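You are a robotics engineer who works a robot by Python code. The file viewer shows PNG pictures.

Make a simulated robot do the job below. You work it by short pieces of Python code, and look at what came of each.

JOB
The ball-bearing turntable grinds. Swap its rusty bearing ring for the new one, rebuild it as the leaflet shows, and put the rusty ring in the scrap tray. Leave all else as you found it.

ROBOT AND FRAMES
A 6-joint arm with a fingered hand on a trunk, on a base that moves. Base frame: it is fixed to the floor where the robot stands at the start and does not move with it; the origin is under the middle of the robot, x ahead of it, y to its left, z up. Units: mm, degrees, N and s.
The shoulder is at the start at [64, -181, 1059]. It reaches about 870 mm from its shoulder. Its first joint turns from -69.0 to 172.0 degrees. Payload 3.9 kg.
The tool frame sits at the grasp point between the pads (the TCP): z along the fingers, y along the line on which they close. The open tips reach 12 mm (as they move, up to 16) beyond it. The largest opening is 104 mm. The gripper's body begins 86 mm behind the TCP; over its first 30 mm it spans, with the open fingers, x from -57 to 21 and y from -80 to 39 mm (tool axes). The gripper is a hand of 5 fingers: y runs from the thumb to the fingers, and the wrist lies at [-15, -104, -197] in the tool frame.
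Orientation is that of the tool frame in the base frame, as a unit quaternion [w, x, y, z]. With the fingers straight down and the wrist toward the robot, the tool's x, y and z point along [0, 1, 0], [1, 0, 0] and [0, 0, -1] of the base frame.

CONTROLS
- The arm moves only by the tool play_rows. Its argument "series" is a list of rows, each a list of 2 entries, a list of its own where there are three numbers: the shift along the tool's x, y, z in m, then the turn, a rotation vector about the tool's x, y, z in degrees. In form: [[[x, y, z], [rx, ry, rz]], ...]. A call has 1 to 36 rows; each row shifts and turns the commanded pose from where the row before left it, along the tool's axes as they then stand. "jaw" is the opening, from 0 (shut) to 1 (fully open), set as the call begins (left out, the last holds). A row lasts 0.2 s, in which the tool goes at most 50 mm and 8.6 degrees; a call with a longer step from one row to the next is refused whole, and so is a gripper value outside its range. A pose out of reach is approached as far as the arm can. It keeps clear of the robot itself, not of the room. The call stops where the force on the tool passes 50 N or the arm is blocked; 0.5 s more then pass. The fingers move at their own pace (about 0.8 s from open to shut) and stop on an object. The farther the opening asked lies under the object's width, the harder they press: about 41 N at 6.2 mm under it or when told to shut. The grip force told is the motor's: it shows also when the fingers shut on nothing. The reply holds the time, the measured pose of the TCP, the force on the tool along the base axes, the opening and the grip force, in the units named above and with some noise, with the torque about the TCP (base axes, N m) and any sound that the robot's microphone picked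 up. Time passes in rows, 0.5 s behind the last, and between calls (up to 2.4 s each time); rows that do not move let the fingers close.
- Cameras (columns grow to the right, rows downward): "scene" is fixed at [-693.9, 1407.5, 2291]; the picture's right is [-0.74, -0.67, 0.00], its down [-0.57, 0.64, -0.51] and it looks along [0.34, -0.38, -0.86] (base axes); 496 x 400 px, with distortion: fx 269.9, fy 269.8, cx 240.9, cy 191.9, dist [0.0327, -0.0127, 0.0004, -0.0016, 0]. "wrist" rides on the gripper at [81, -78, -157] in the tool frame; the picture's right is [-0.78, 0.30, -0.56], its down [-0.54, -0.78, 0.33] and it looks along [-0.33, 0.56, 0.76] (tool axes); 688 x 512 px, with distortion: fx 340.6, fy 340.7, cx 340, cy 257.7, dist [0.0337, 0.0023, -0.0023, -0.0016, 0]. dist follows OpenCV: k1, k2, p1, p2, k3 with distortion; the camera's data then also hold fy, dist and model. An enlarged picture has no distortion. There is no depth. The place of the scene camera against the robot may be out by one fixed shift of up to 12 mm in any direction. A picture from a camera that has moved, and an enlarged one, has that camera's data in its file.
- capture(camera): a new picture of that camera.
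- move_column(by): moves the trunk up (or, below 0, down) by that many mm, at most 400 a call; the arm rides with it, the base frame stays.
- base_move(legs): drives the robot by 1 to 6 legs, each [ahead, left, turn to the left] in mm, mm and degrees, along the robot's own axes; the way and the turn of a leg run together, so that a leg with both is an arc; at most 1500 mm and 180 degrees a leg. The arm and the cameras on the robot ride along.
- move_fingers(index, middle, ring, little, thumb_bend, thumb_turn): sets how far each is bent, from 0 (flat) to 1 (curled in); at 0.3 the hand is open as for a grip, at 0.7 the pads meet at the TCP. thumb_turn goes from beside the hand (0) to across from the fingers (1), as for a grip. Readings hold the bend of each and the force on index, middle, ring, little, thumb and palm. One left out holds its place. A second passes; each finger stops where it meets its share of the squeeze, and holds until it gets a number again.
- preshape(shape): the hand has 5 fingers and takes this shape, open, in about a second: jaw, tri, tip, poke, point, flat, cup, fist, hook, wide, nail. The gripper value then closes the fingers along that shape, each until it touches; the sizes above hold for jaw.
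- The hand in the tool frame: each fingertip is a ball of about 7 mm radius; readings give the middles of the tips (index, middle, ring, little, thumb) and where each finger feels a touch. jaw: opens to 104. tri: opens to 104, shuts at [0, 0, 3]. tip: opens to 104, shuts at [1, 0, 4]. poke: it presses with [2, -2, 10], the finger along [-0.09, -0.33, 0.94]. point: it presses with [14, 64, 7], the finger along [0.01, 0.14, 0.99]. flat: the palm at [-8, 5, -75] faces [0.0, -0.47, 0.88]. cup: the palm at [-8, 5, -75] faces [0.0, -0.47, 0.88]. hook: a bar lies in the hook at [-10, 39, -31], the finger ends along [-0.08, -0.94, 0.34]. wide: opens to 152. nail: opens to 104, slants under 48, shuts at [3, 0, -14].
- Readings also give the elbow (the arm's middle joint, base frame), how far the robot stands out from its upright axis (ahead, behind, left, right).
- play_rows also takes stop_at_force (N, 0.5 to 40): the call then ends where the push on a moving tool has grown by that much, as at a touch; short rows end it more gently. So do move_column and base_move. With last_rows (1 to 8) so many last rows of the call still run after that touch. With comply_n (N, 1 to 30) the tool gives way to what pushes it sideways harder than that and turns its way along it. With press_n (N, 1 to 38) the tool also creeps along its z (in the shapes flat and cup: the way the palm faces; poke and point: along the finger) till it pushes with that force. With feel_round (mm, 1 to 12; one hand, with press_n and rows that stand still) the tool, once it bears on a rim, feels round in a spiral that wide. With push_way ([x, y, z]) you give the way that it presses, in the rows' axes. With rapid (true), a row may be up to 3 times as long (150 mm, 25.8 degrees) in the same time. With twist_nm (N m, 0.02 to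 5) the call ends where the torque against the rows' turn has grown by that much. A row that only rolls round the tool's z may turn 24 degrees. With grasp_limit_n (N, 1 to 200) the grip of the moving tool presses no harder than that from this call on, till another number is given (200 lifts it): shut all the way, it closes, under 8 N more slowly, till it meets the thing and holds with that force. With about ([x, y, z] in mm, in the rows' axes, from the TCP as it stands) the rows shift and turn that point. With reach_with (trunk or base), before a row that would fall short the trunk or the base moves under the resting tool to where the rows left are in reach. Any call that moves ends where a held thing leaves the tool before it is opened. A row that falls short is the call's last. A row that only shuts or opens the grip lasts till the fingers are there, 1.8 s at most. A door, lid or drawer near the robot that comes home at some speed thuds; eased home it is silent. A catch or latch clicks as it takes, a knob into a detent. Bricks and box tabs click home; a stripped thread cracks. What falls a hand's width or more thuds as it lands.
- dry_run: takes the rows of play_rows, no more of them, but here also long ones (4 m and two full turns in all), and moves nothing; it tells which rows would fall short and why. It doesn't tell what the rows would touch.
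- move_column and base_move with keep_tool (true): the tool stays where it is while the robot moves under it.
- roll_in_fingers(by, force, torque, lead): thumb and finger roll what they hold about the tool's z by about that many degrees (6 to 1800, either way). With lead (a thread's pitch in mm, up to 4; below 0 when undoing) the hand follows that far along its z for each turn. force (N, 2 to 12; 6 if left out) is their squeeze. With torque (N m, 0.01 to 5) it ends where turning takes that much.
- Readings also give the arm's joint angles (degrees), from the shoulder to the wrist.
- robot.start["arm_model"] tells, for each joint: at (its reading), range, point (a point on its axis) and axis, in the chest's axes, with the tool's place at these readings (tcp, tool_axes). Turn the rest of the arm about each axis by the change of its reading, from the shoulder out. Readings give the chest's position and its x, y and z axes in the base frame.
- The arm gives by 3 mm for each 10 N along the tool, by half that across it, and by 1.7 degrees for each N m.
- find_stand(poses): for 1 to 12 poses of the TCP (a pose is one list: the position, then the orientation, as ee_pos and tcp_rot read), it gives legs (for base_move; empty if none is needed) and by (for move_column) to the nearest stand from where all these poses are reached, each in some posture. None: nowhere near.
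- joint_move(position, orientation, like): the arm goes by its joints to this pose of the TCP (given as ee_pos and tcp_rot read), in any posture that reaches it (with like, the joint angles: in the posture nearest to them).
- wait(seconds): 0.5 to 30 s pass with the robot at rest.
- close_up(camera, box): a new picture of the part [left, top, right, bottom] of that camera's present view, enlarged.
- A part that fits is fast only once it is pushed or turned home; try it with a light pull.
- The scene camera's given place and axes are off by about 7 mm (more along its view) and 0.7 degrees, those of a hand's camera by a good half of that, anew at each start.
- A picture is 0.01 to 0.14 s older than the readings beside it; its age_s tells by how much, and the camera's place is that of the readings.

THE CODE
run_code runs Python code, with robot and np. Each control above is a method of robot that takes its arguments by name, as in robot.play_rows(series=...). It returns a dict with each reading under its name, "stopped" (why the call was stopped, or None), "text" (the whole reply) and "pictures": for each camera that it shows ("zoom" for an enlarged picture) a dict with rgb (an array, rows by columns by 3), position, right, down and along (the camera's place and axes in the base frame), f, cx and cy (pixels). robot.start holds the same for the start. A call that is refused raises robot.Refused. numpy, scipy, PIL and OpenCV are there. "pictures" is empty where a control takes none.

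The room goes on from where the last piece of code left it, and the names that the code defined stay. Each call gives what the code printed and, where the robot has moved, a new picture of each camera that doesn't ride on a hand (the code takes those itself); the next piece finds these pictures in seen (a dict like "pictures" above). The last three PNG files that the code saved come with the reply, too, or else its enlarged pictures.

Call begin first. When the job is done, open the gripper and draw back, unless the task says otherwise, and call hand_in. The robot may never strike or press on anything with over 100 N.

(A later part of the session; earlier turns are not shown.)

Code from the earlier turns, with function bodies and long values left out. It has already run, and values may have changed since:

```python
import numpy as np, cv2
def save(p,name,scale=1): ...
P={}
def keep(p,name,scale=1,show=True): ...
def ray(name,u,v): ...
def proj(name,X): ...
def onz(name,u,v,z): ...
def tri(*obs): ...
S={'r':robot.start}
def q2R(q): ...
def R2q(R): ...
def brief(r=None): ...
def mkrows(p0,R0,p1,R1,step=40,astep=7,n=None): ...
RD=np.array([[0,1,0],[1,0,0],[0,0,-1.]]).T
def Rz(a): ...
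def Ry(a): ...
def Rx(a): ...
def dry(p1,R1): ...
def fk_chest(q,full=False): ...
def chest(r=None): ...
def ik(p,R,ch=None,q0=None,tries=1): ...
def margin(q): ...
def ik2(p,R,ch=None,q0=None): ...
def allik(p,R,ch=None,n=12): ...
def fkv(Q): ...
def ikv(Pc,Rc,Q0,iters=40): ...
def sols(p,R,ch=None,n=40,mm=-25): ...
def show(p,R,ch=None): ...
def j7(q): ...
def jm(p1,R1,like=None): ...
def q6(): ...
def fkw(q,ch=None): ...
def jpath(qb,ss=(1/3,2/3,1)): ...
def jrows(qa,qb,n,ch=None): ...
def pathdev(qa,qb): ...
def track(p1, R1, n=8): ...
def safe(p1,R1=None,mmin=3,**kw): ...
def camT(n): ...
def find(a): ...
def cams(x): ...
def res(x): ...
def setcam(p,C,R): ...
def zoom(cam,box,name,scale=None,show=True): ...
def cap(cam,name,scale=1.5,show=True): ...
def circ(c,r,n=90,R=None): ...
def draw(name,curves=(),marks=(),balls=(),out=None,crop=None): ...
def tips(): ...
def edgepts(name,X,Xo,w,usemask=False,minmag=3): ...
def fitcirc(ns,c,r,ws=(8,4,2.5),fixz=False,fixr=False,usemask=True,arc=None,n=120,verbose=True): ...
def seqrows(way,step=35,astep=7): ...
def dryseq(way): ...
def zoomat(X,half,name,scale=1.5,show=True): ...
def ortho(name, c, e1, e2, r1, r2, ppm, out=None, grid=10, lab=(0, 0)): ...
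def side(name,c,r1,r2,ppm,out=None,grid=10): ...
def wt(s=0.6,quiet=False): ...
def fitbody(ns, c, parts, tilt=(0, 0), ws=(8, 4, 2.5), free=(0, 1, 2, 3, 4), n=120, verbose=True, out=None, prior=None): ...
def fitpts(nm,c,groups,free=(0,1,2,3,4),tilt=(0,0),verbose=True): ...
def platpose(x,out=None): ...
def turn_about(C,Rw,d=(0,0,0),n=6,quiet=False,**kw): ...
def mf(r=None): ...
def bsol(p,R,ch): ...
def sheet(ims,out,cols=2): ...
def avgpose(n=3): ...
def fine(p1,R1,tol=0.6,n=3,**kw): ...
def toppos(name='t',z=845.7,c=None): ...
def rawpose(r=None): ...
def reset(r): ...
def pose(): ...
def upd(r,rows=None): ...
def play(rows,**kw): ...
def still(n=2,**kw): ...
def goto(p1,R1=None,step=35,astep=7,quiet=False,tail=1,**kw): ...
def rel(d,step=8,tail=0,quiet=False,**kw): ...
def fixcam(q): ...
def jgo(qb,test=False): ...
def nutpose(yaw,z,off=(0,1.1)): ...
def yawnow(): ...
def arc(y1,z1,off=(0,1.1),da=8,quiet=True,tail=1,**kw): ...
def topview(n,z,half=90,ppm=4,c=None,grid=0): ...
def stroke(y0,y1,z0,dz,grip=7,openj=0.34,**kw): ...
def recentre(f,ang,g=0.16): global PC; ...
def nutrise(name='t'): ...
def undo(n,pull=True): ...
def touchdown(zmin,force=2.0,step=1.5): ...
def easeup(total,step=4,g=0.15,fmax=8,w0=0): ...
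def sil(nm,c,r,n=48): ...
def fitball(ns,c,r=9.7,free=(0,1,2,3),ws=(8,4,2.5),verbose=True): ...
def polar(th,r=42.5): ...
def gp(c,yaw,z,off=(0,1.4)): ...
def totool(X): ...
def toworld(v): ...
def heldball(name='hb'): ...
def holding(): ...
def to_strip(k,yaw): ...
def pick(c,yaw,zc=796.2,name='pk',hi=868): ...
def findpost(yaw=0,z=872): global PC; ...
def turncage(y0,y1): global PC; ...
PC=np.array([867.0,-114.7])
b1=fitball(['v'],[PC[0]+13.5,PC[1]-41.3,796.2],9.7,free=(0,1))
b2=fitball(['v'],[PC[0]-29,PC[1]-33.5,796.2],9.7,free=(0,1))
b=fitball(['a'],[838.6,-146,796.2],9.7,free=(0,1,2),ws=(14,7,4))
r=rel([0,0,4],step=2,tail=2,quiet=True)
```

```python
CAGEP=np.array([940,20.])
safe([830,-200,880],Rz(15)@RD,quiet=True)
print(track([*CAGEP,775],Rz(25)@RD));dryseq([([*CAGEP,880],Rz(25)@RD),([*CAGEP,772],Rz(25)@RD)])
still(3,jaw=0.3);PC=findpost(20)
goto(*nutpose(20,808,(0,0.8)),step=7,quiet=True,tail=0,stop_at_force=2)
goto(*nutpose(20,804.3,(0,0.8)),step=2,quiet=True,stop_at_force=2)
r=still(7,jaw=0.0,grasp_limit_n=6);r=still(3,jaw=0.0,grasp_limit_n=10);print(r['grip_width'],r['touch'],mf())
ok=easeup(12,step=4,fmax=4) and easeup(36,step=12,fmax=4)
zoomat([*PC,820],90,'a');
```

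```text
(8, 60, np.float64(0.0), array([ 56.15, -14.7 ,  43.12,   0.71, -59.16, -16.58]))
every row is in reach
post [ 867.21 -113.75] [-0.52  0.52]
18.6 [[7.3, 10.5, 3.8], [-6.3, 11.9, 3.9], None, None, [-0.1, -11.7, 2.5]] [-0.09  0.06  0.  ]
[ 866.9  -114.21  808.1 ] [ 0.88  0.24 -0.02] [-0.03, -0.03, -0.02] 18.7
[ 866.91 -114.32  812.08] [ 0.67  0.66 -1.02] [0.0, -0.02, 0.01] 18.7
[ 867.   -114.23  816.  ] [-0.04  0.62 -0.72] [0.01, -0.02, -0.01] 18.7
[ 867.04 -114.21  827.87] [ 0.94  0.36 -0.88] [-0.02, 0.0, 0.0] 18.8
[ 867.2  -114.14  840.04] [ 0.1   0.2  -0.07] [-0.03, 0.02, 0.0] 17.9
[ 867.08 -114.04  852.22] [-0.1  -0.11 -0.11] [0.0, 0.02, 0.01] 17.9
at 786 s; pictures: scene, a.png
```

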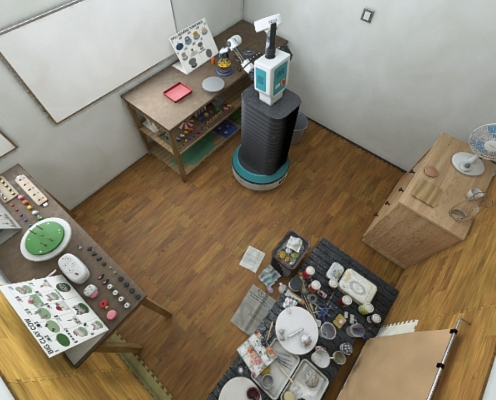

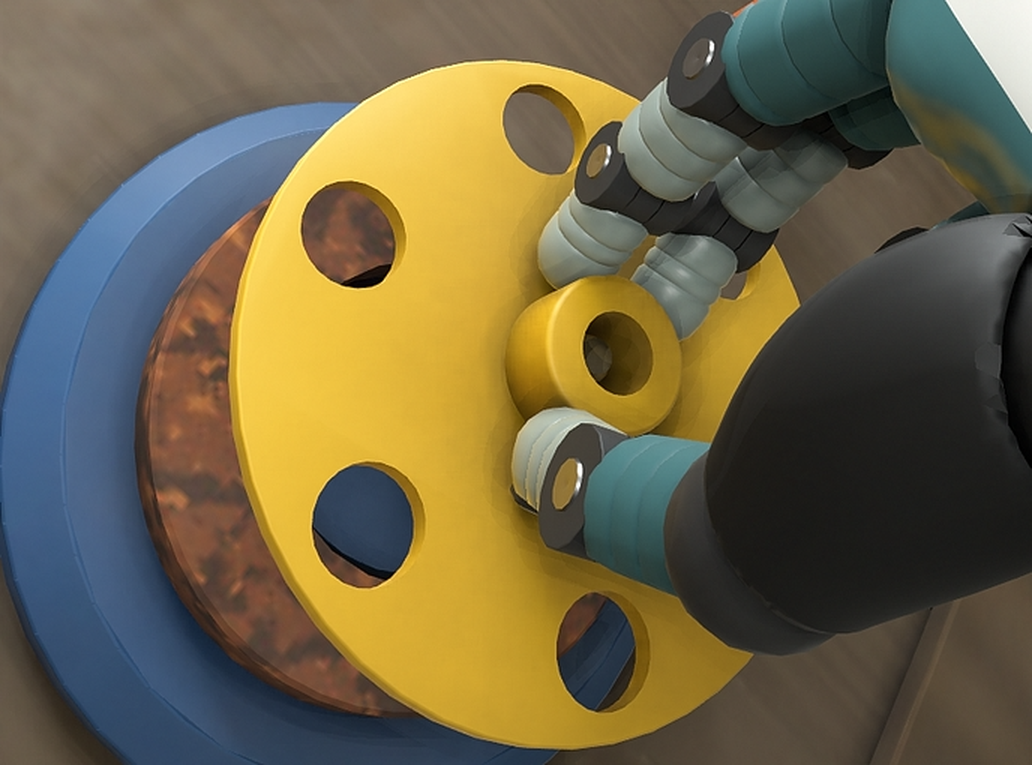

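```python
rel([0,0,35],step=7,quiet=True,stop_at_force=3)
safe([*CAGEP,880],Rz(25)@RD,step=20,quiet=True);safe([*CAGEP,790],Rz(25)@RD,step=15,quiet=True)
r=touchdown(770,force=2);print(pose()[0]);r=rel([0,0,-0.7],tail=3,quiet=True);print(mf(),r['ft_torque'])
still(4,jaw=0.3);rel([0,0,45],step=10,quiet=True,tail=2);zoomat([*CAGEP,765],80,'cagep',1,show=False)
rel([0,0,60],step=20,quiet=True)
r=upd(robot.preshape(shape='wide'));print(r['fingertips'],r['grip_width'])
for j in (0.85,0.75,0.65):
    r=still(3,jaw=j);print(j,r['fingertips'],r['grip_width'])
ns=[]
for p1,yaw in (([875,-170,880],0),([860,-130,880],40),([860,-140,880],-25)):
    safe(p1,Rz(yaw)@RD,quiet=True,tail=2);n=f'v{yaw}';zoomat([*PC,790],90,n,1,show=False);ns.append(n)
r_i=fitcirc(ns,[*PC,786.5],31.5,ws=(8,4,2.5));r_o=fitcirc(ns,[*PC,786],53.2,ws=(8,4,2.5),arc=(-1.1,0))
sheet([draw(n,[circ(r_i[:3],r_i[3],40),circ(r_o[:3],r_o[3],60)],out=False) for n in ns]+[P['cagep']['rgb']],'a')
```

```text
t 794.9 pos [940.6, 21.0, 776.1] q [0.001, 0.538, 0.843, 0.002] F [-0.9, 0.0, 0.4] T [0.0, 0.0, 0.03] w 19.2 gf 10.4 ff [5.6, 5.8, 0.1, 0.1, 10.1, 0.0] STOP stopped in row 13: the force on the tool changed by as much as was asked; the commanded pose now lies on the row's line, as far along as the tool got
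[940.6  21.  776.1]
[ 0.4  -0.14  1.81] [-0.03, 0.07, -0.06]
[[5.5, 80.9, -13.8], [-11.3, 78.1, -9.7], [-28.5, 74.4, -12.6], [-46.4, 67.6, -28.4], [-2.1, -81.9, -13.5]] 149.1
0.85 [[6.4, 70.8, -5.0], [-11.0, 70.9, -2.8], [-27.0, 72.2, -6.1], [-43.1, 69.1, -27.9], [-0.4, -72.3, -6.1]] 128.3
0.75 [[6.0, 63.2, -0.3], [-10.8, 64.2, 1.4], [-27.2, 65.0, -2.8], [-43.1, 61.8, -22.4], [-0.2, -65.4, -1.0]] 113.8
0.65 [[6.0, 55.3, 3.7], [-11.7, 56.8, 4.2], [-26.8, 56.0, 0.6], [-42.7, 55.9, -17.3], [0.0, -57.5, 1.6]] 97.0
[ 866.88 -113.79  787.54   31.53] n 270 med 0.6
[ 867.03 -113.6   786.53   53.21] n 133 med 0.35
at 812 s; pictures: scene, a.png
```

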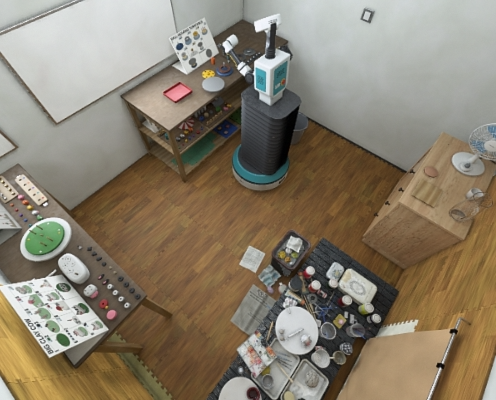

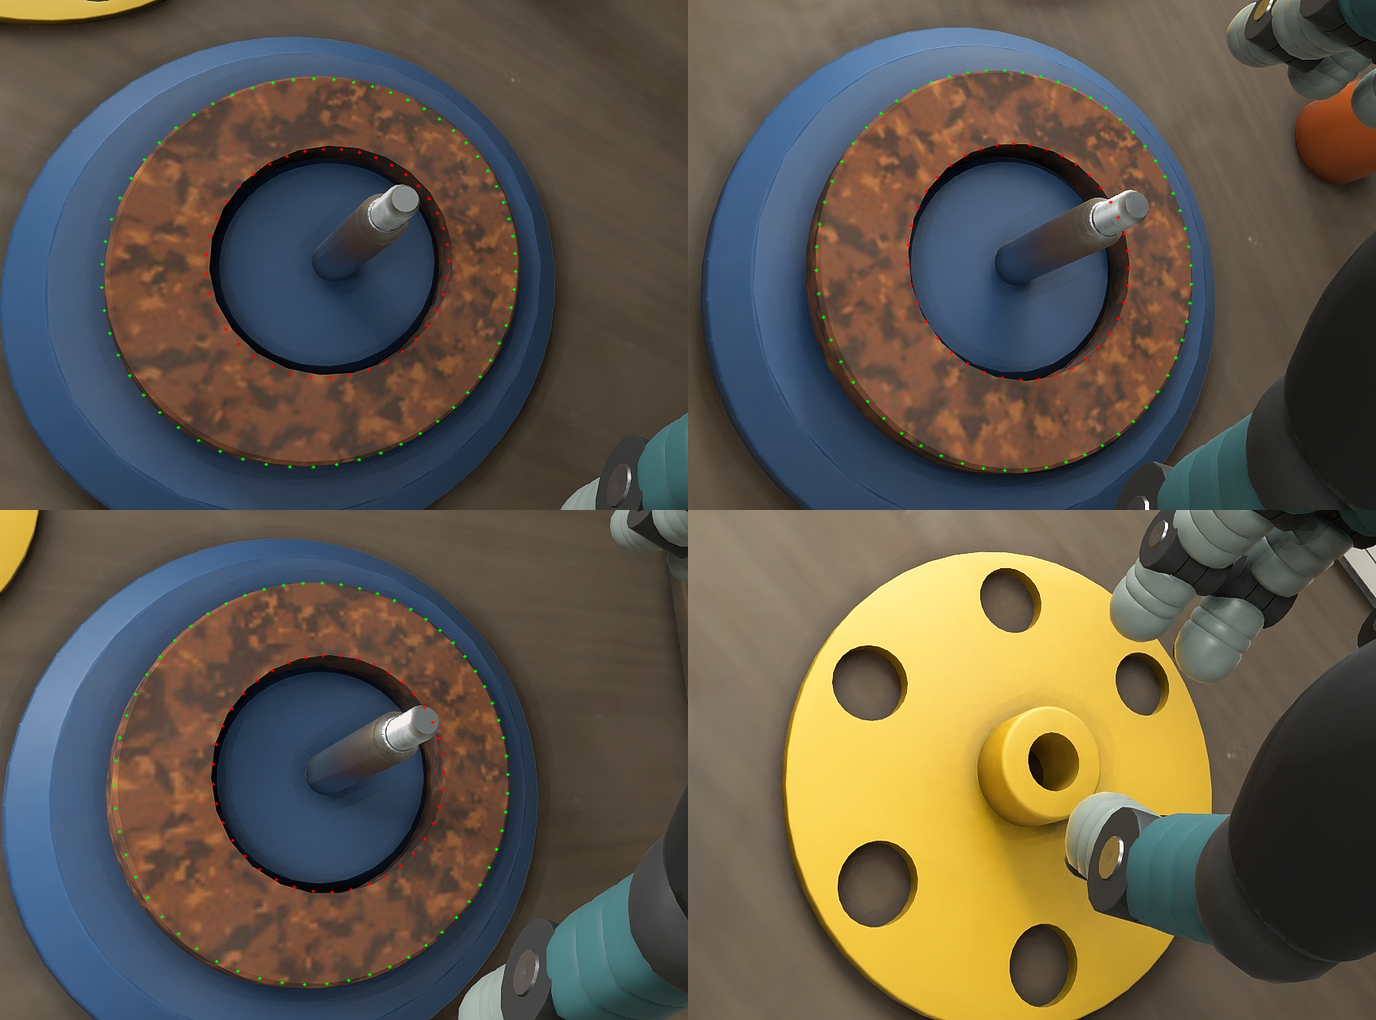

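```python
RC=np.array([867.0,-113.8])
RO=(-3,0)
r=still(3,jaw=0.77);print(r['fingertips'])
safe(*gp(RC,5,860,RO),quiet=True);safe(*gp(RC,5,803,RO),step=7,quiet=True,stop_at_force=2.5,tail=2)
zoomat([*RC,790],95,'a',1,show=False);x=fitcirc(['a'],[*RC,786.8],31.5,ws=(8,4),fixz=True,fixr=True);print(totool(x))
r=goto(*gp(x,5,790,RO),step=4,quiet=True,tail=0,stop_at_force=2.5)
if not r['stopped']: r=touchdown(778,force=2,step=1)
print(pose()[0],r.get('touch'),r['finger forces'])
cap('wrist','b');
```

```text
[[5.6, 61.9, 0.6], [-11.0, 64.7, -0.1], [-26.1, 66.3, -4.7], [-43.3, 63.2, -23.6], [-0.1, -65.8, -1.8]]
[ 868.29 -113.53  786.8    31.5 ] n 112 med 0.36
[-2.16  1.08 15.86]
t 821.3 pos [867.1, -110.6, 781.1] q [0.001, 0.676, 0.737, 0.0] F [-0.3, 0.3, 0.5] T [-0.05, -0.11, 0.06] w 117.8 gf 0.0 ff [0.0, 1.4, 0.1, 0.0, 0.0, 0.1] STOP stopped in row 12: the force on the tool changed by as much as was asked; the commanded pose now lies on the row's line, as far along as the tool got
[ 867.1 -110.6  781.1] [None, [-11.0, 63.9, 4.7], None, None, None] [0.0, 1.4, 0.1, 0.0, 0.0, 0.1]
at 821 s; pictures: scene, b.png
```

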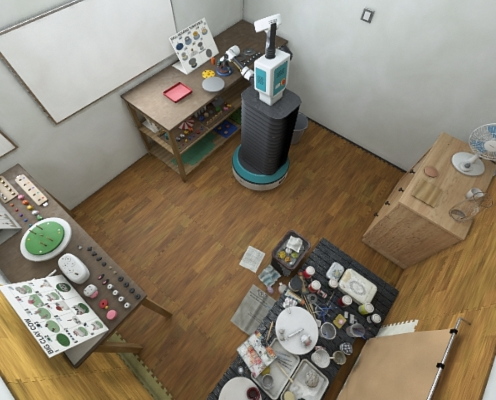

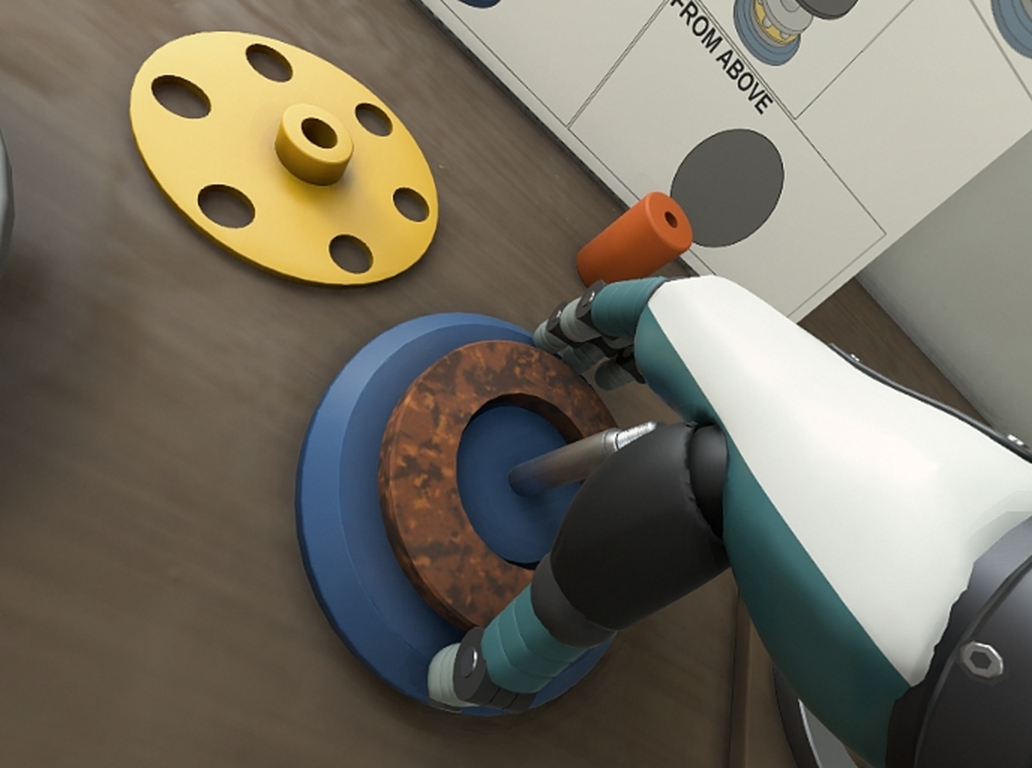

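```python
rel([0,0,2.7],quiet=True,tail=1)
r=still(5,jaw=0.5,grasp_limit_n=8);print(r['grip_width'],r['touch'],r['finger forces'],mf())
r=still(4,jaw=0.5,grasp_limit_n=20);print(r['grip_width'],r['touch'],r['finger forces'],r['fingertips'],mf())
easeup(9,step=3,fmax=12);print(S['r']['touch'],S['r']['finger forces'])
zoomat([*RC,795],95,'a',1.5)
RING=[(53.2,0,-1.1,0.1),(31.5,0,-1.1,1.1)]
```

```text
103.4 [[5.9, 53.1, -1.0], [-13.5, 62.5, 9.9], [-24.5, 50.9, 0.0], None, [-0.7, -52.2, -1.1]] [3.6, 2.1, 1.1, 0.1, 7.2, 0.0] [0.14 0.6  3.72]
103.2 [[6.4, 53.0, -1.8], [-11.8, 60.6, 9.1], [-24.6, 51.0, -0.2], None, [0.3, -51.6, -0.4]] [3.9, 1.8, 1.2, 0.0, 7.3, 0.1] [[5.1, 58.9, 2.4], [-11.2, 59.9, 3.8], [-27.3, 55.3, 0.1], [-43.2, 53.7, -17.4], [-0.2, -59.0, 2.1]] [-0.44  0.82  5.24]
[ 867.37 -110.33  787.47] [0.77 0.78 2.51] [0.04, -0.14, -0.01] 102.5
[ 867.53 -110.26  789.92] [ 0.08  0.18 -0.74] [0.01, 0.0, 0.03] 103.4
[ 867.56 -110.22  792.87] [ 0.09  0.18 -1.9 ] [0.02, -0.03, 0.01] 103.4
[[6.1, 53.4, 0.1], [-9.9, 53.3, 4.0], [-25.3, 50.7, 1.0], None, [-1.1, -51.9, 0.5]] [11.1, 4.8, 2.9, 0.1, 17.8, 0.1]
at 828 s; pictures: scene, a.png
```

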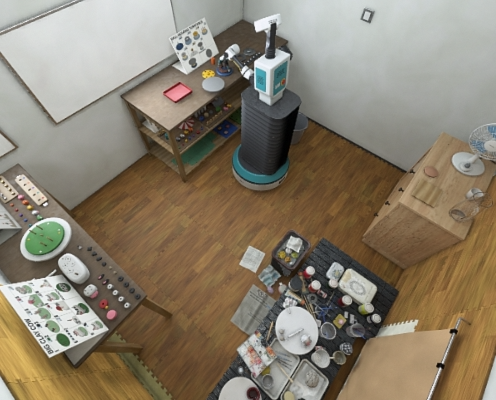

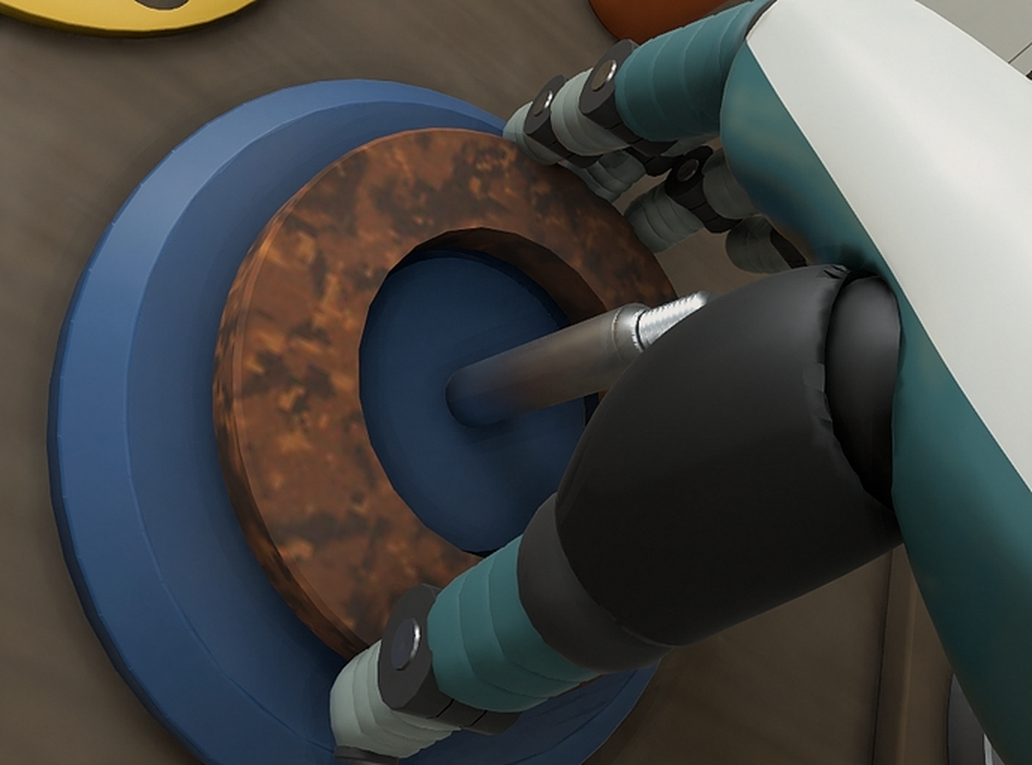

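```python
def ringpose(c,out=None,tilt=(0,0)):
    zoomat(c,85,'rg',1.5,show=False)
    x=fitbody(['rg'],c,[(31.5,0,-1.1,1.1),(53.2,-0.7,-1.1,0.0)],tilt=tilt,ws=(14,7,3.5),out=out);print('in tool',totool(x));return x
x=ringpose(toworld([-3,0,-1]),'a')
easeup(24,step=12,fmax=6);print(S['r']['touch'])
x=ringpose(toworld([-3,0,-1]),'b')
```

```text
[ 867.73 -114.37  791.74   -1.26    0.33] n 113 med 0.27
in tool [-4.15 -0.18  1.13]
[ 867.38 -110.26  804.96] [ 0.15  0.04 -1.47] [0.02, 0.01, -0.01] 103.4
[ 867.34 -110.26  817.08] [ 0.2  -0.11 -1.87] [0.01, -0.03, -0.01] 103.4
[[4.9, 52.6, 0.0], [-9.9, 54.2, 4.0], [-24.8, 51.3, 1.0], None, [-0.6, -51.7, -0.3]]
[ 867.93 -114.73  815.07   -1.36    0.04] n 112 med 0.29
in tool [-4.5   0.21  2.01]
at 832 s; pictures: scene, a.png, b.png
```

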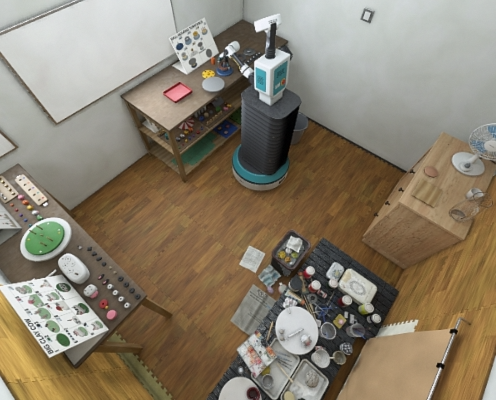

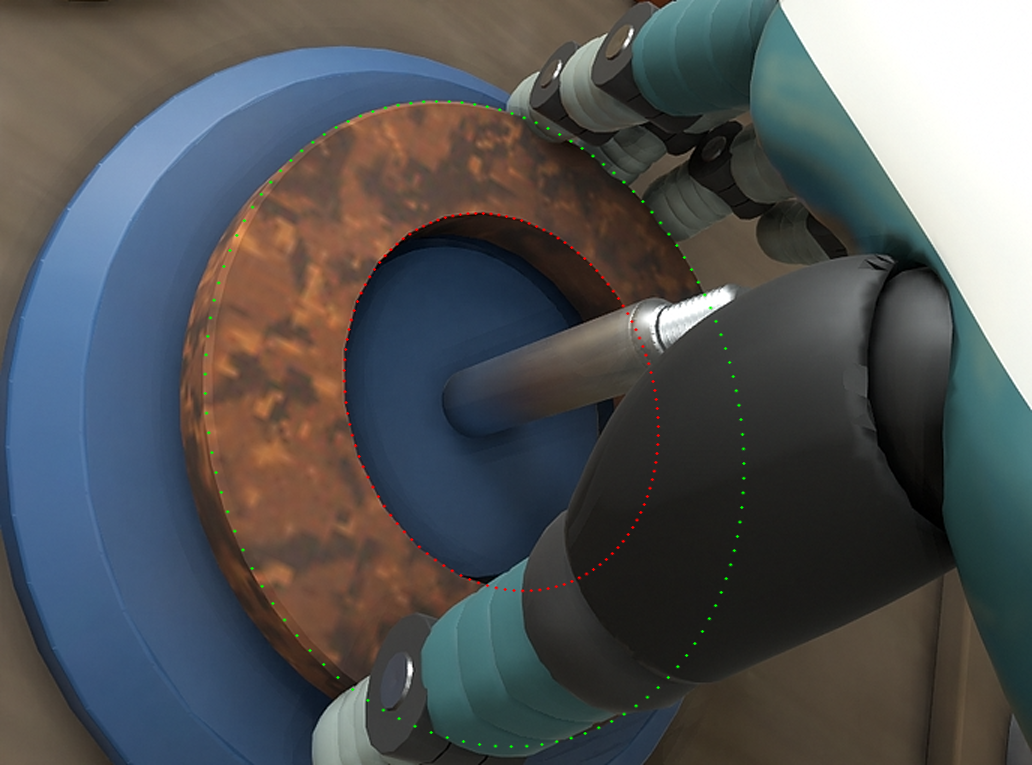

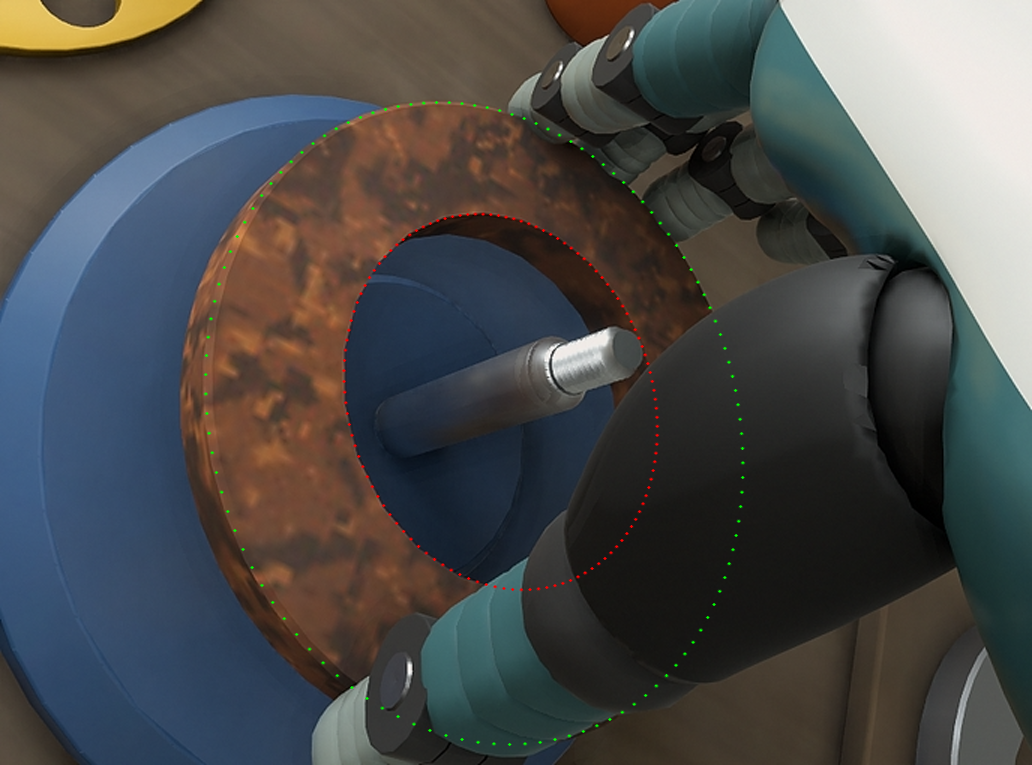

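```python
rel([0,0,65],step=10,quiet=True,stop_at_force=3)
r=upd(robot.base_move(legs=[[0,470,0],[55,0,0]]));brief();print(r['robot x, y, heading'],r['touch'])
safe([915,345,880],Rz(55)@RD,step=15,astep=4,tail=2)
cap('wrist','tr')
```

```text
t 838.6 pos [921.2, 361.8, 881.9] q [-0.001, 0.676, 0.737, -0.001] F [0.1, 0.4, -0.8] T [-0.03, -0.01, 0.0] w 103.6 gf 20.1 ff [11.6, 4.5, 2.6, 0.1, 17.6, 0.0]  
[295.7, 527.3, 0.1] [[5.9, 52.6, 1.3], [-10.6, 54.1, 3.4], [-25.0, 50.8, 0.6], None, [0.2, -51.6, 1.1]]
t 841.8 pos [914.9, 346.1, 880.2] q [-0.001, 0.299, 0.954, 0.002] F [0.1, 0.0, -1.2] T [0.02, -0.01, -0.01] w 103.1 gf 19.7 ff [11.8, 4.5, 3.5, 0.0, 17.7, 0.1]
at 842 s; pictures: scene, tr.png
```

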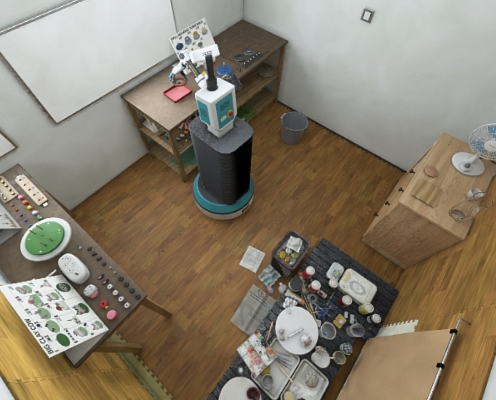

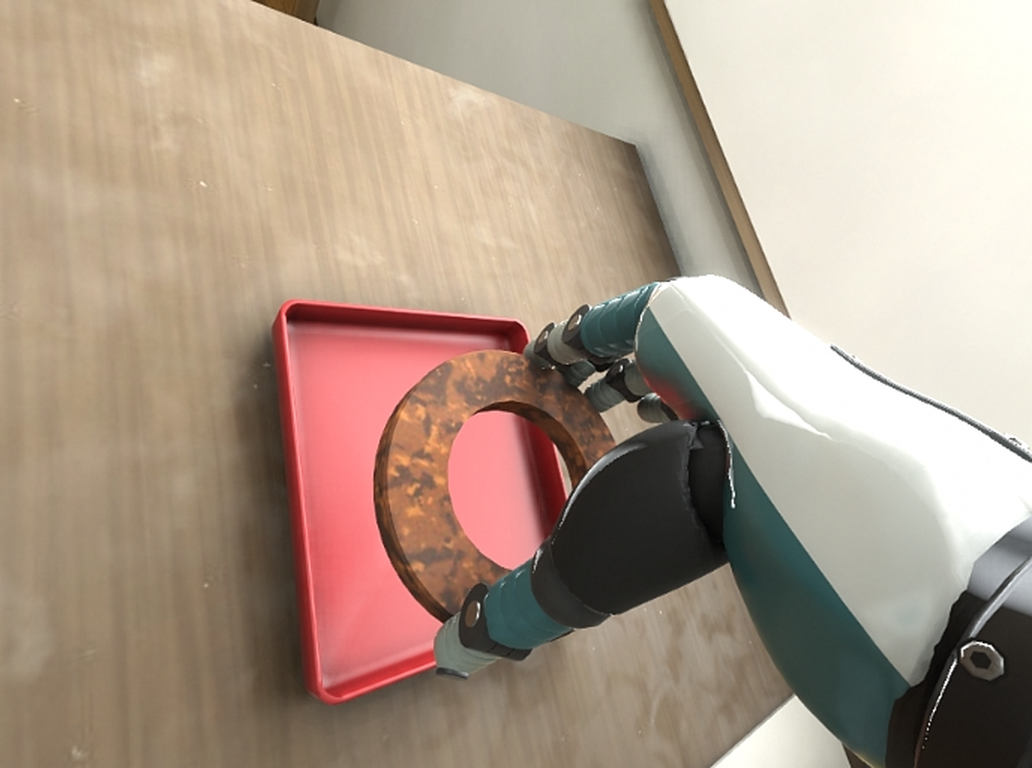

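```python
print(tri(('tr',327,701),('w10',275,398)),tri(('tr',524,321),('w10',128,66)))
zt=tri(('tr',327,701),('w10',275,398))[0][2]
C=np.array([onz('tr',*uv,zt) for uv in ((327,701),(286,302),(524,321))]+[onz('w10',380,243,zt)]);print(C,C.mean(0))
TC=C.mean(0)[:2]-[2,0]
print(track(*gp(TC,58,775,(-4,0))))
safe(*gp(TC,58,815,(-4,0)),step=12,quiet=True,tail=2);cap('wrist','a');draw('a',[circ([*TC,762],53.2)],marks=list(C));
```

```text
(array([869.57, 276.06, 771.25]), array([0.56, 0.56])) (array([968.39, 430.84, 838.95]), array([1.24, 1.24]))
[[ 870.05  275.72  771.25]
 [ 868.96  467.29  771.25]
 [1029.23  468.7   771.25]
 [1029.99  278.34  771.25]] [949.56 372.51 771.25]
(16, 66, np.float64(0.0), array([ 52.43,   2.01,  56.14,  32.76, -83.28, -57.15]))
at 844 s; pictures: scene, a.png
```

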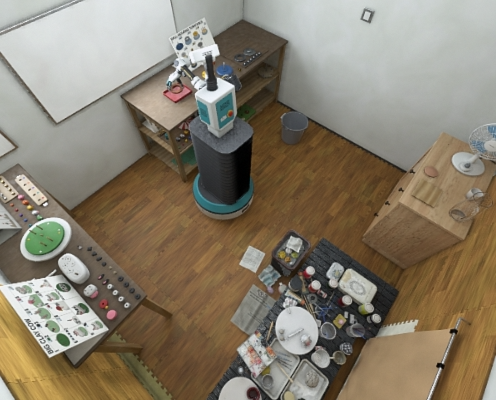

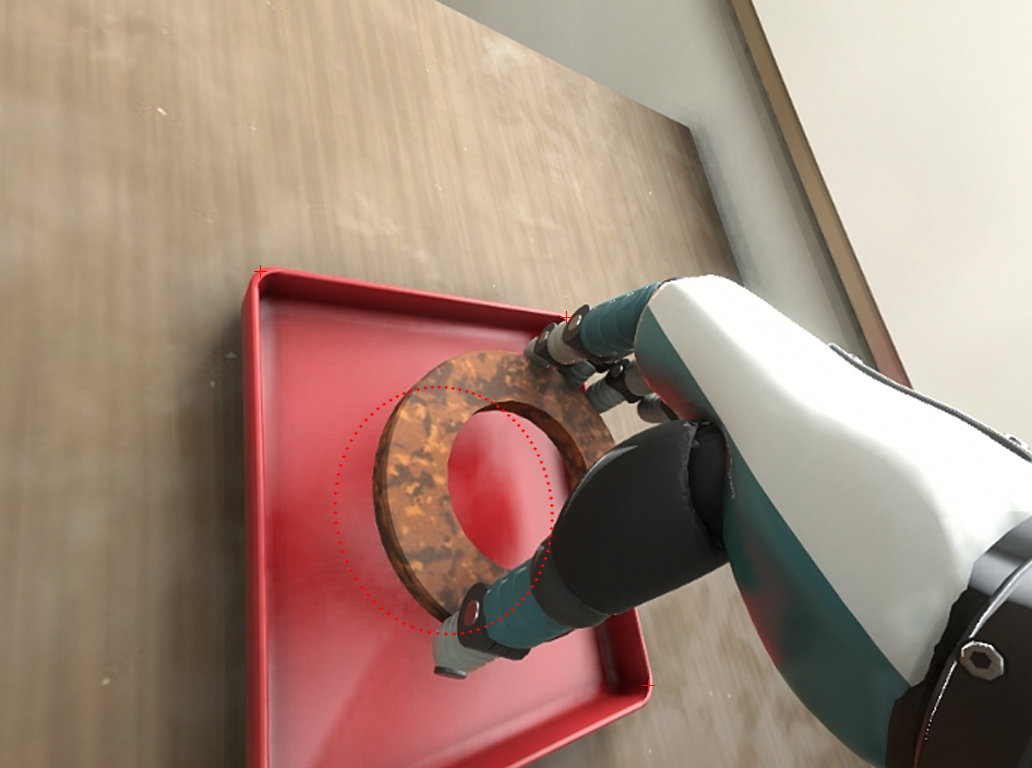

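```python
goto(*gp(TC,58,785,(-4,0)),step=6,quiet=True,tail=0,stop_at_force=3)
r=touchdown(766,force=2.5,step=1.5);r=still(3);print(pose()[0],mf(),r['ft_torque'],r['touch'])
if mf()[2]>-1.2 and pose()[0][2]<779:
    r=still(4,jaw=0.78);print(mf(),r['finger forces'])
    rel([0,0,110],step=12,quiet=True,tail=2)
    cap('wrist','a')
```

```text
t 848.0 pos [943.2, 375.5, 776.9] q [-0.003, 0.277, 0.961, -0.001] F [0.0, 0.8, 0.3] T [0.02, 0.03, 0.0] w 103.1 gf 19.7 ff [11.9, 4.1, 3.5, 0.1, 17.6, 0.0] STOP stopped in row 9: the force on the tool changed by as much as was asked; the commanded pose now lies on the row's line, as far along as the tool got
[943.1  375.65 776.9 ] [ 0.33 -0.09 -0.39] [0.02, 0.02, -0.01] [[5.1, 53.5, -0.2], [-10.3, 53.2, 4.2], [-25.2, 50.9, 0.6], None, [-0.4, -52.8, 0.9]]
[ 0.14 -0.12 -0.09] [0.0, 0.1, 0.0, 0.1, 0.0, 0.0]
at 853 s; pictures: scene, a.png
```

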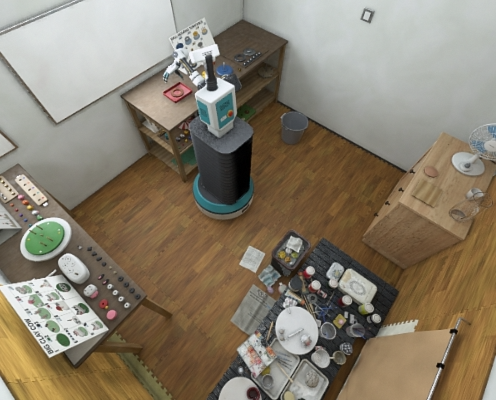

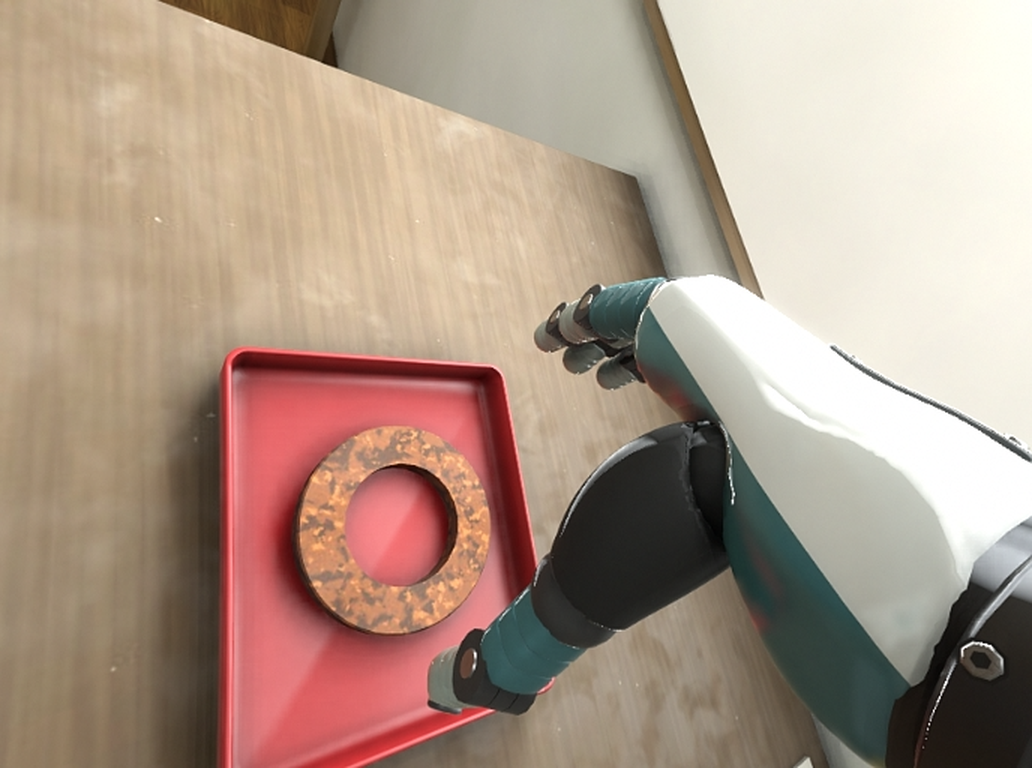

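```python
safe([915,365,905],Rz(0)@RD,quiet=True)
r=upd(robot.base_move(legs=[[-50,0,0],[0,-475,0]]));brief();print(r['robot x, y, heading'],r['chest position'])
ns=[]
for p1,yaw in (([870,-150,880],30),([870,-170,870],-25)):
    safe(p1,Rz(yaw)@RD,quiet=True,tail=2);n=f'v{yaw}';zoomat([*PC,790],90,n,1,show=False);ns.append(n)
bs=fitcirc(ns,[*PC,778],30,ws=(8,4,2.5),arc=(-1.1,0));bt=fitcirc(ns,[*PC,774.5],66,ws=(8,4,2.5))
ims=[draw(n,[circ(bs[:3],bs[3],40),circ(bt[:3],bt[3],60)],out=False) for n in ns]
ns=[]
for p1,yaw in (([860,-370,850],0),([865,-360,830],-30)):
    safe(p1,Rz(yaw)@RD,quiet=True,tail=2);n=f'r{yaw}';zoomat([881,-334,778],80,n,1,show=False);ns.append(n)
ri=fitcirc(ns,[881.3,-334,779.8],31.5,ws=(10,5,2.5),fixr=True)
sheet(ims+[draw(n,[circ(ri[:3],ri[3],40)],out=False) for n in ns],'a')
```

```text
t 859.0 pos [867.6, -103.2, 904.3] q [0.003, 0.705, 0.71, 0.001] F [0.0, 0.5, -0.9] T [-0.01, 0.0, 0.03] w 117.0 gf 0.0 ff [0.0, 0.1, 0.1, 0.1, 0.0, 0.1]  
[246.3, 56.3, 0.4] [243.7, 54.4, 1167.6]
[ 866.62 -113.19  779.31   29.61] n 101 med 0.47
[ 867.24 -114.11  774.82   65.35] n 206 med 0.48
[ 880.77 -334.22  780.48   31.5 ] n 237 med 0.57
at 866 s; pictures: scene, a.png
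```

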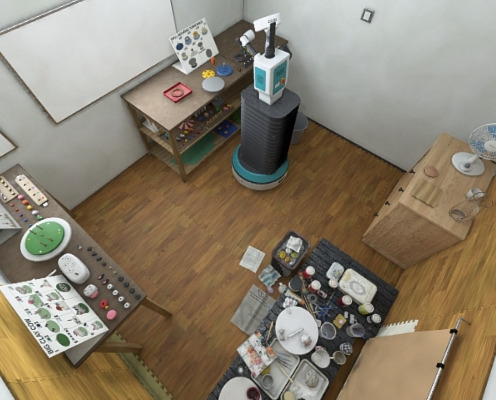

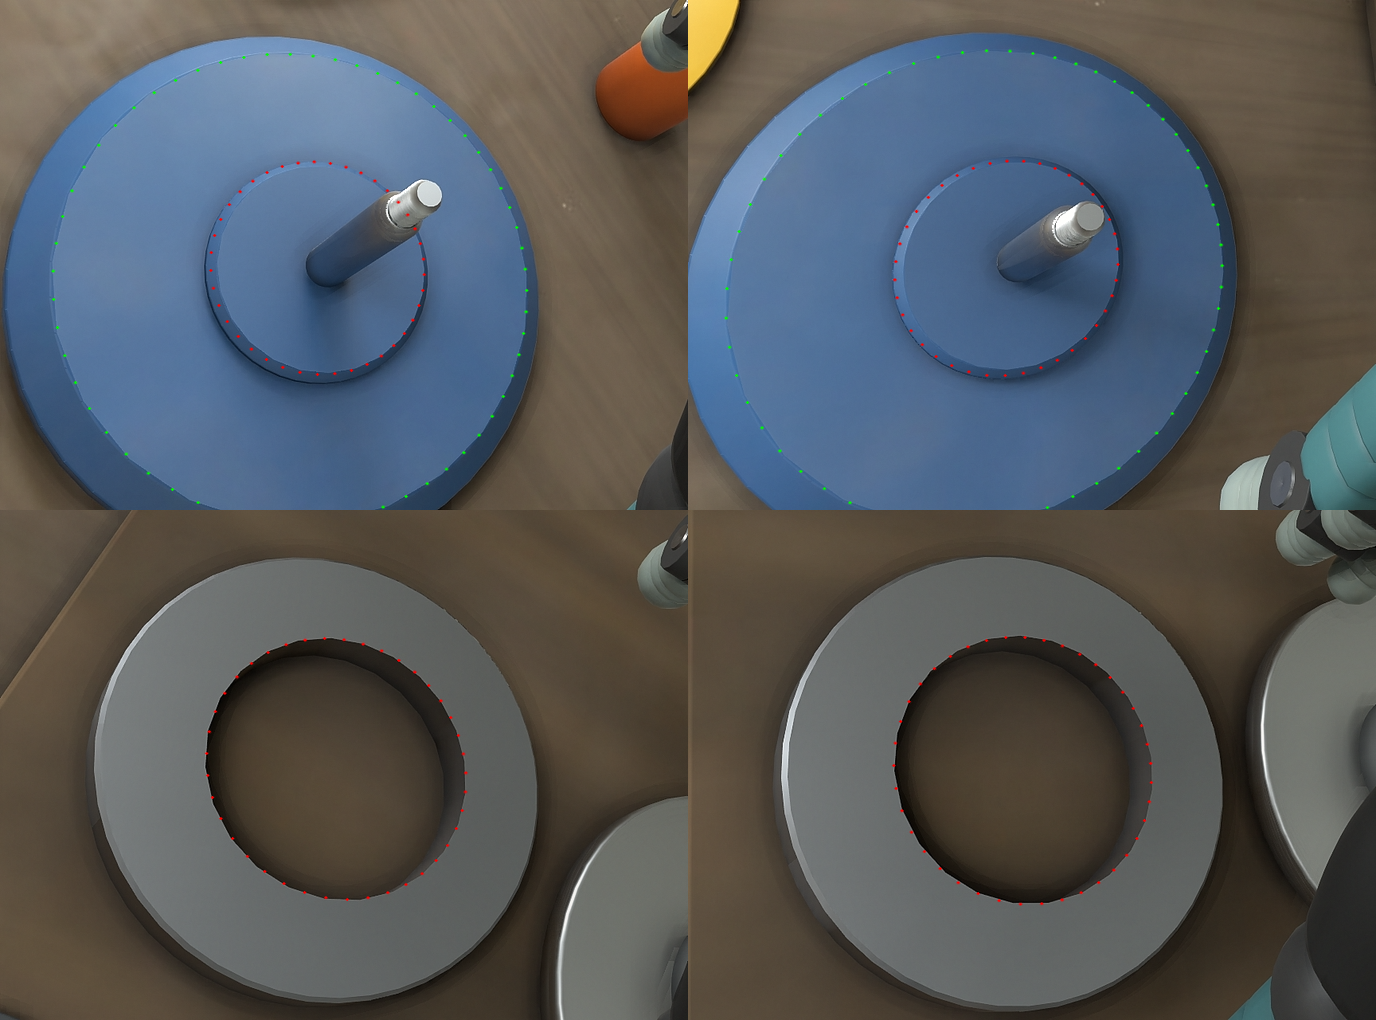

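```python
RO=(-3.5,0)
safe(*gp(ri,-30,797,RO),step=10,quiet=True,stop_at_force=2.5,tail=2)
zoomat([*ri[:2],780],95,'a',1,show=False);x=fitcirc(['a'],[*ri[:2],780.3],31.5,ws=(8,4),fixz=True,fixr=True);print(totool(x))
r=goto(*gp(x,-30,783,RO),step=4,quiet=True,tail=0,stop_at_force=2.5)
if not r['stopped']: r=touchdown(771,force=2,step=1)
print(pose()[0],r.get('touch'),r['finger forces'])
assert pose()[0][2]<779
rel([0,0,2.7],quiet=True,tail=1)
r=still(5,jaw=0.5,grasp_limit_n=8);print(r['grip_width'],r['touch'],r['finger forces'],mf())
r=still(4,jaw=0.5,grasp_limit_n=20);print(r['grip_width'],r['touch'],r['finger forces'],r['fingertips'],mf())
easeup(12,step=4,fmax=12,g=0);print(S['r']['touch'],S['r']['finger forces'])
x=ringpose(toworld([-3.5,0,0]),'a')
```

```text
[ 881.12 -334.3   780.3    31.5 ] n 120 med 0.43
[-3.22  0.36 16.61]
t 872.0 pos [884.0, -331.5, 777.2] q [0.001, 0.866, 0.499, -0.001] F [-0.7, 0.0, 1.5] T [-0.07, -0.04, -0.02] w 117.1 gf 0.0 ff [0.0, 1.6, 0.1, 0.0, 0.0, 0.1] STOP stopped in row 10: the force on the tool changed by as much as was asked; the commanded pose now lies on the row's line, as far along as the tool got
[ 884.  -331.5  777.2] [None, [-9.4, 70.8, 7.1], None, None, None] [0.0, 1.6, 0.1, 0.0, 0.0, 0.1]
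106.9 [[4.7, 52.1, -0.6], [-10.3, 54.9, 6.1], None, None, [0.6, -54.3, -0.9]] [1.8, 5.9, 0.1, 0.0, 6.3, 0.0] [-0.07  0.2   1.88]
97.5 [[6.0, 52.9, 0.3], [-10.8, 53.3, 3.8], [-25.8, 47.5, -0.4], None, [0.7, -52.3, -0.5]] [7.5, 7.6, 2.8, 0.0, 18.9, 0.0] [[6.1, 58.0, 2.4], [-11.4, 56.9, 3.3], [-28.5, 52.4, -0.5], [-42.7, 51.8, -16.7], [-0.6, -58.2, 2.1]] [-0.51  0.36  3.45]
[ 883.43 -331.27  783.04] [-0.13  0.23 -1.16] [-0.01, 0.01, -0.01] 98.3
[ 883.38 -331.4   786.78] [ 0.29  0.15 -1.97] [0.01, 0.03, -0.01] 98.3
[ 883.48 -331.71  790.69] [-0.34 -0.04 -1.62] [0.03, -0.02, -0.02] 98.3
[[4.9, 52.6, -0.7], [-11.2, 53.1, 2.9], [-25.7, 47.9, 0.0], None, [0.9, -52.8, 1.1]] [7.8, 7.6, 2.9, 0.1, 17.8, 0.0]
[ 880.82 -334.39  789.32   -0.22   -0.56] n 116 med 0.35
in tool [-3.66 -0.95  1.37]
at 879 s; pictures: scene, a.png
```

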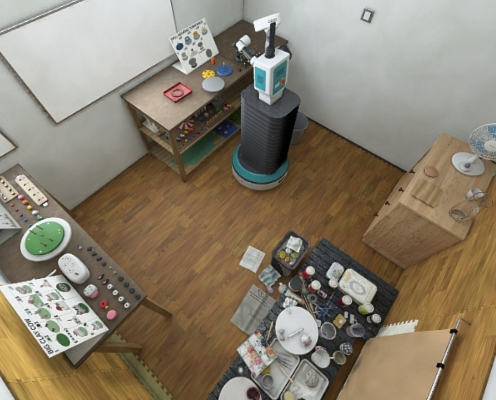

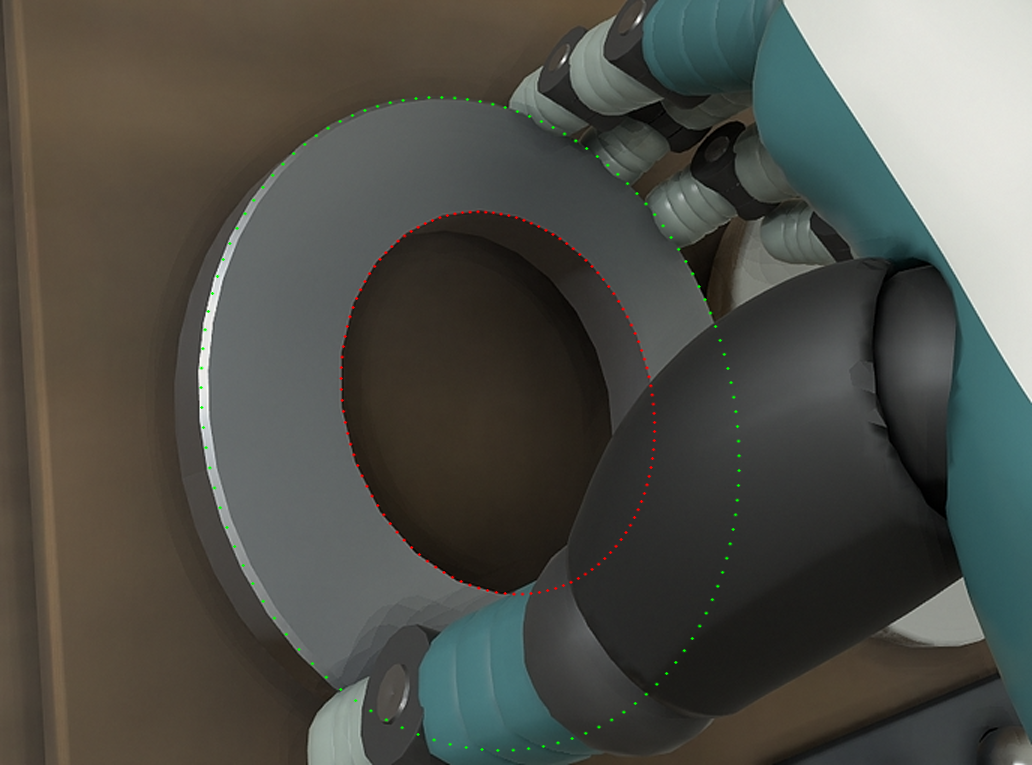

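```python
PC=np.array([867.1,-113.9]);RO=(-3.3,-1.3)
rel([0,0,95],step=15,quiet=True)
safe(*gp(PC,0,885,RO),step=20,astep=4,quiet=True,tail=1)
safe(*gp(PC,0,800,RO),step=7,quiet=True,tail=2,stop_at_force=3)
x=ringpose(toworld([-3.5,-1,1]))
bt=fitcirc(['rg'],[*PC,774.8],65.35,ws=(10,5,2.5),fixr=True,fixz=True,arc=(0.0,1.1))
draw('rg',[circ(x[:3],31.5),circ(bt[:3],65.35),circ([*bt[:2],779.3],28.5),circ([*bt[:2],779.3],6,20),circ([*bt[:2],845.8],3,12)],out='a');print(pose()[0],mf())
```

```text
[ 868.17 -114.12  796.44    0.59   -1.57] n 119 med 0.35
in tool [-4.13 -0.97  2.95]
[ 866.54 -113.88  774.8    65.35] n 41 med 0.24
[ 869.12 -109.99  799.39] [ 0.01  0.13 -1.75]
at 888 s; pictures: scene, a.png
```

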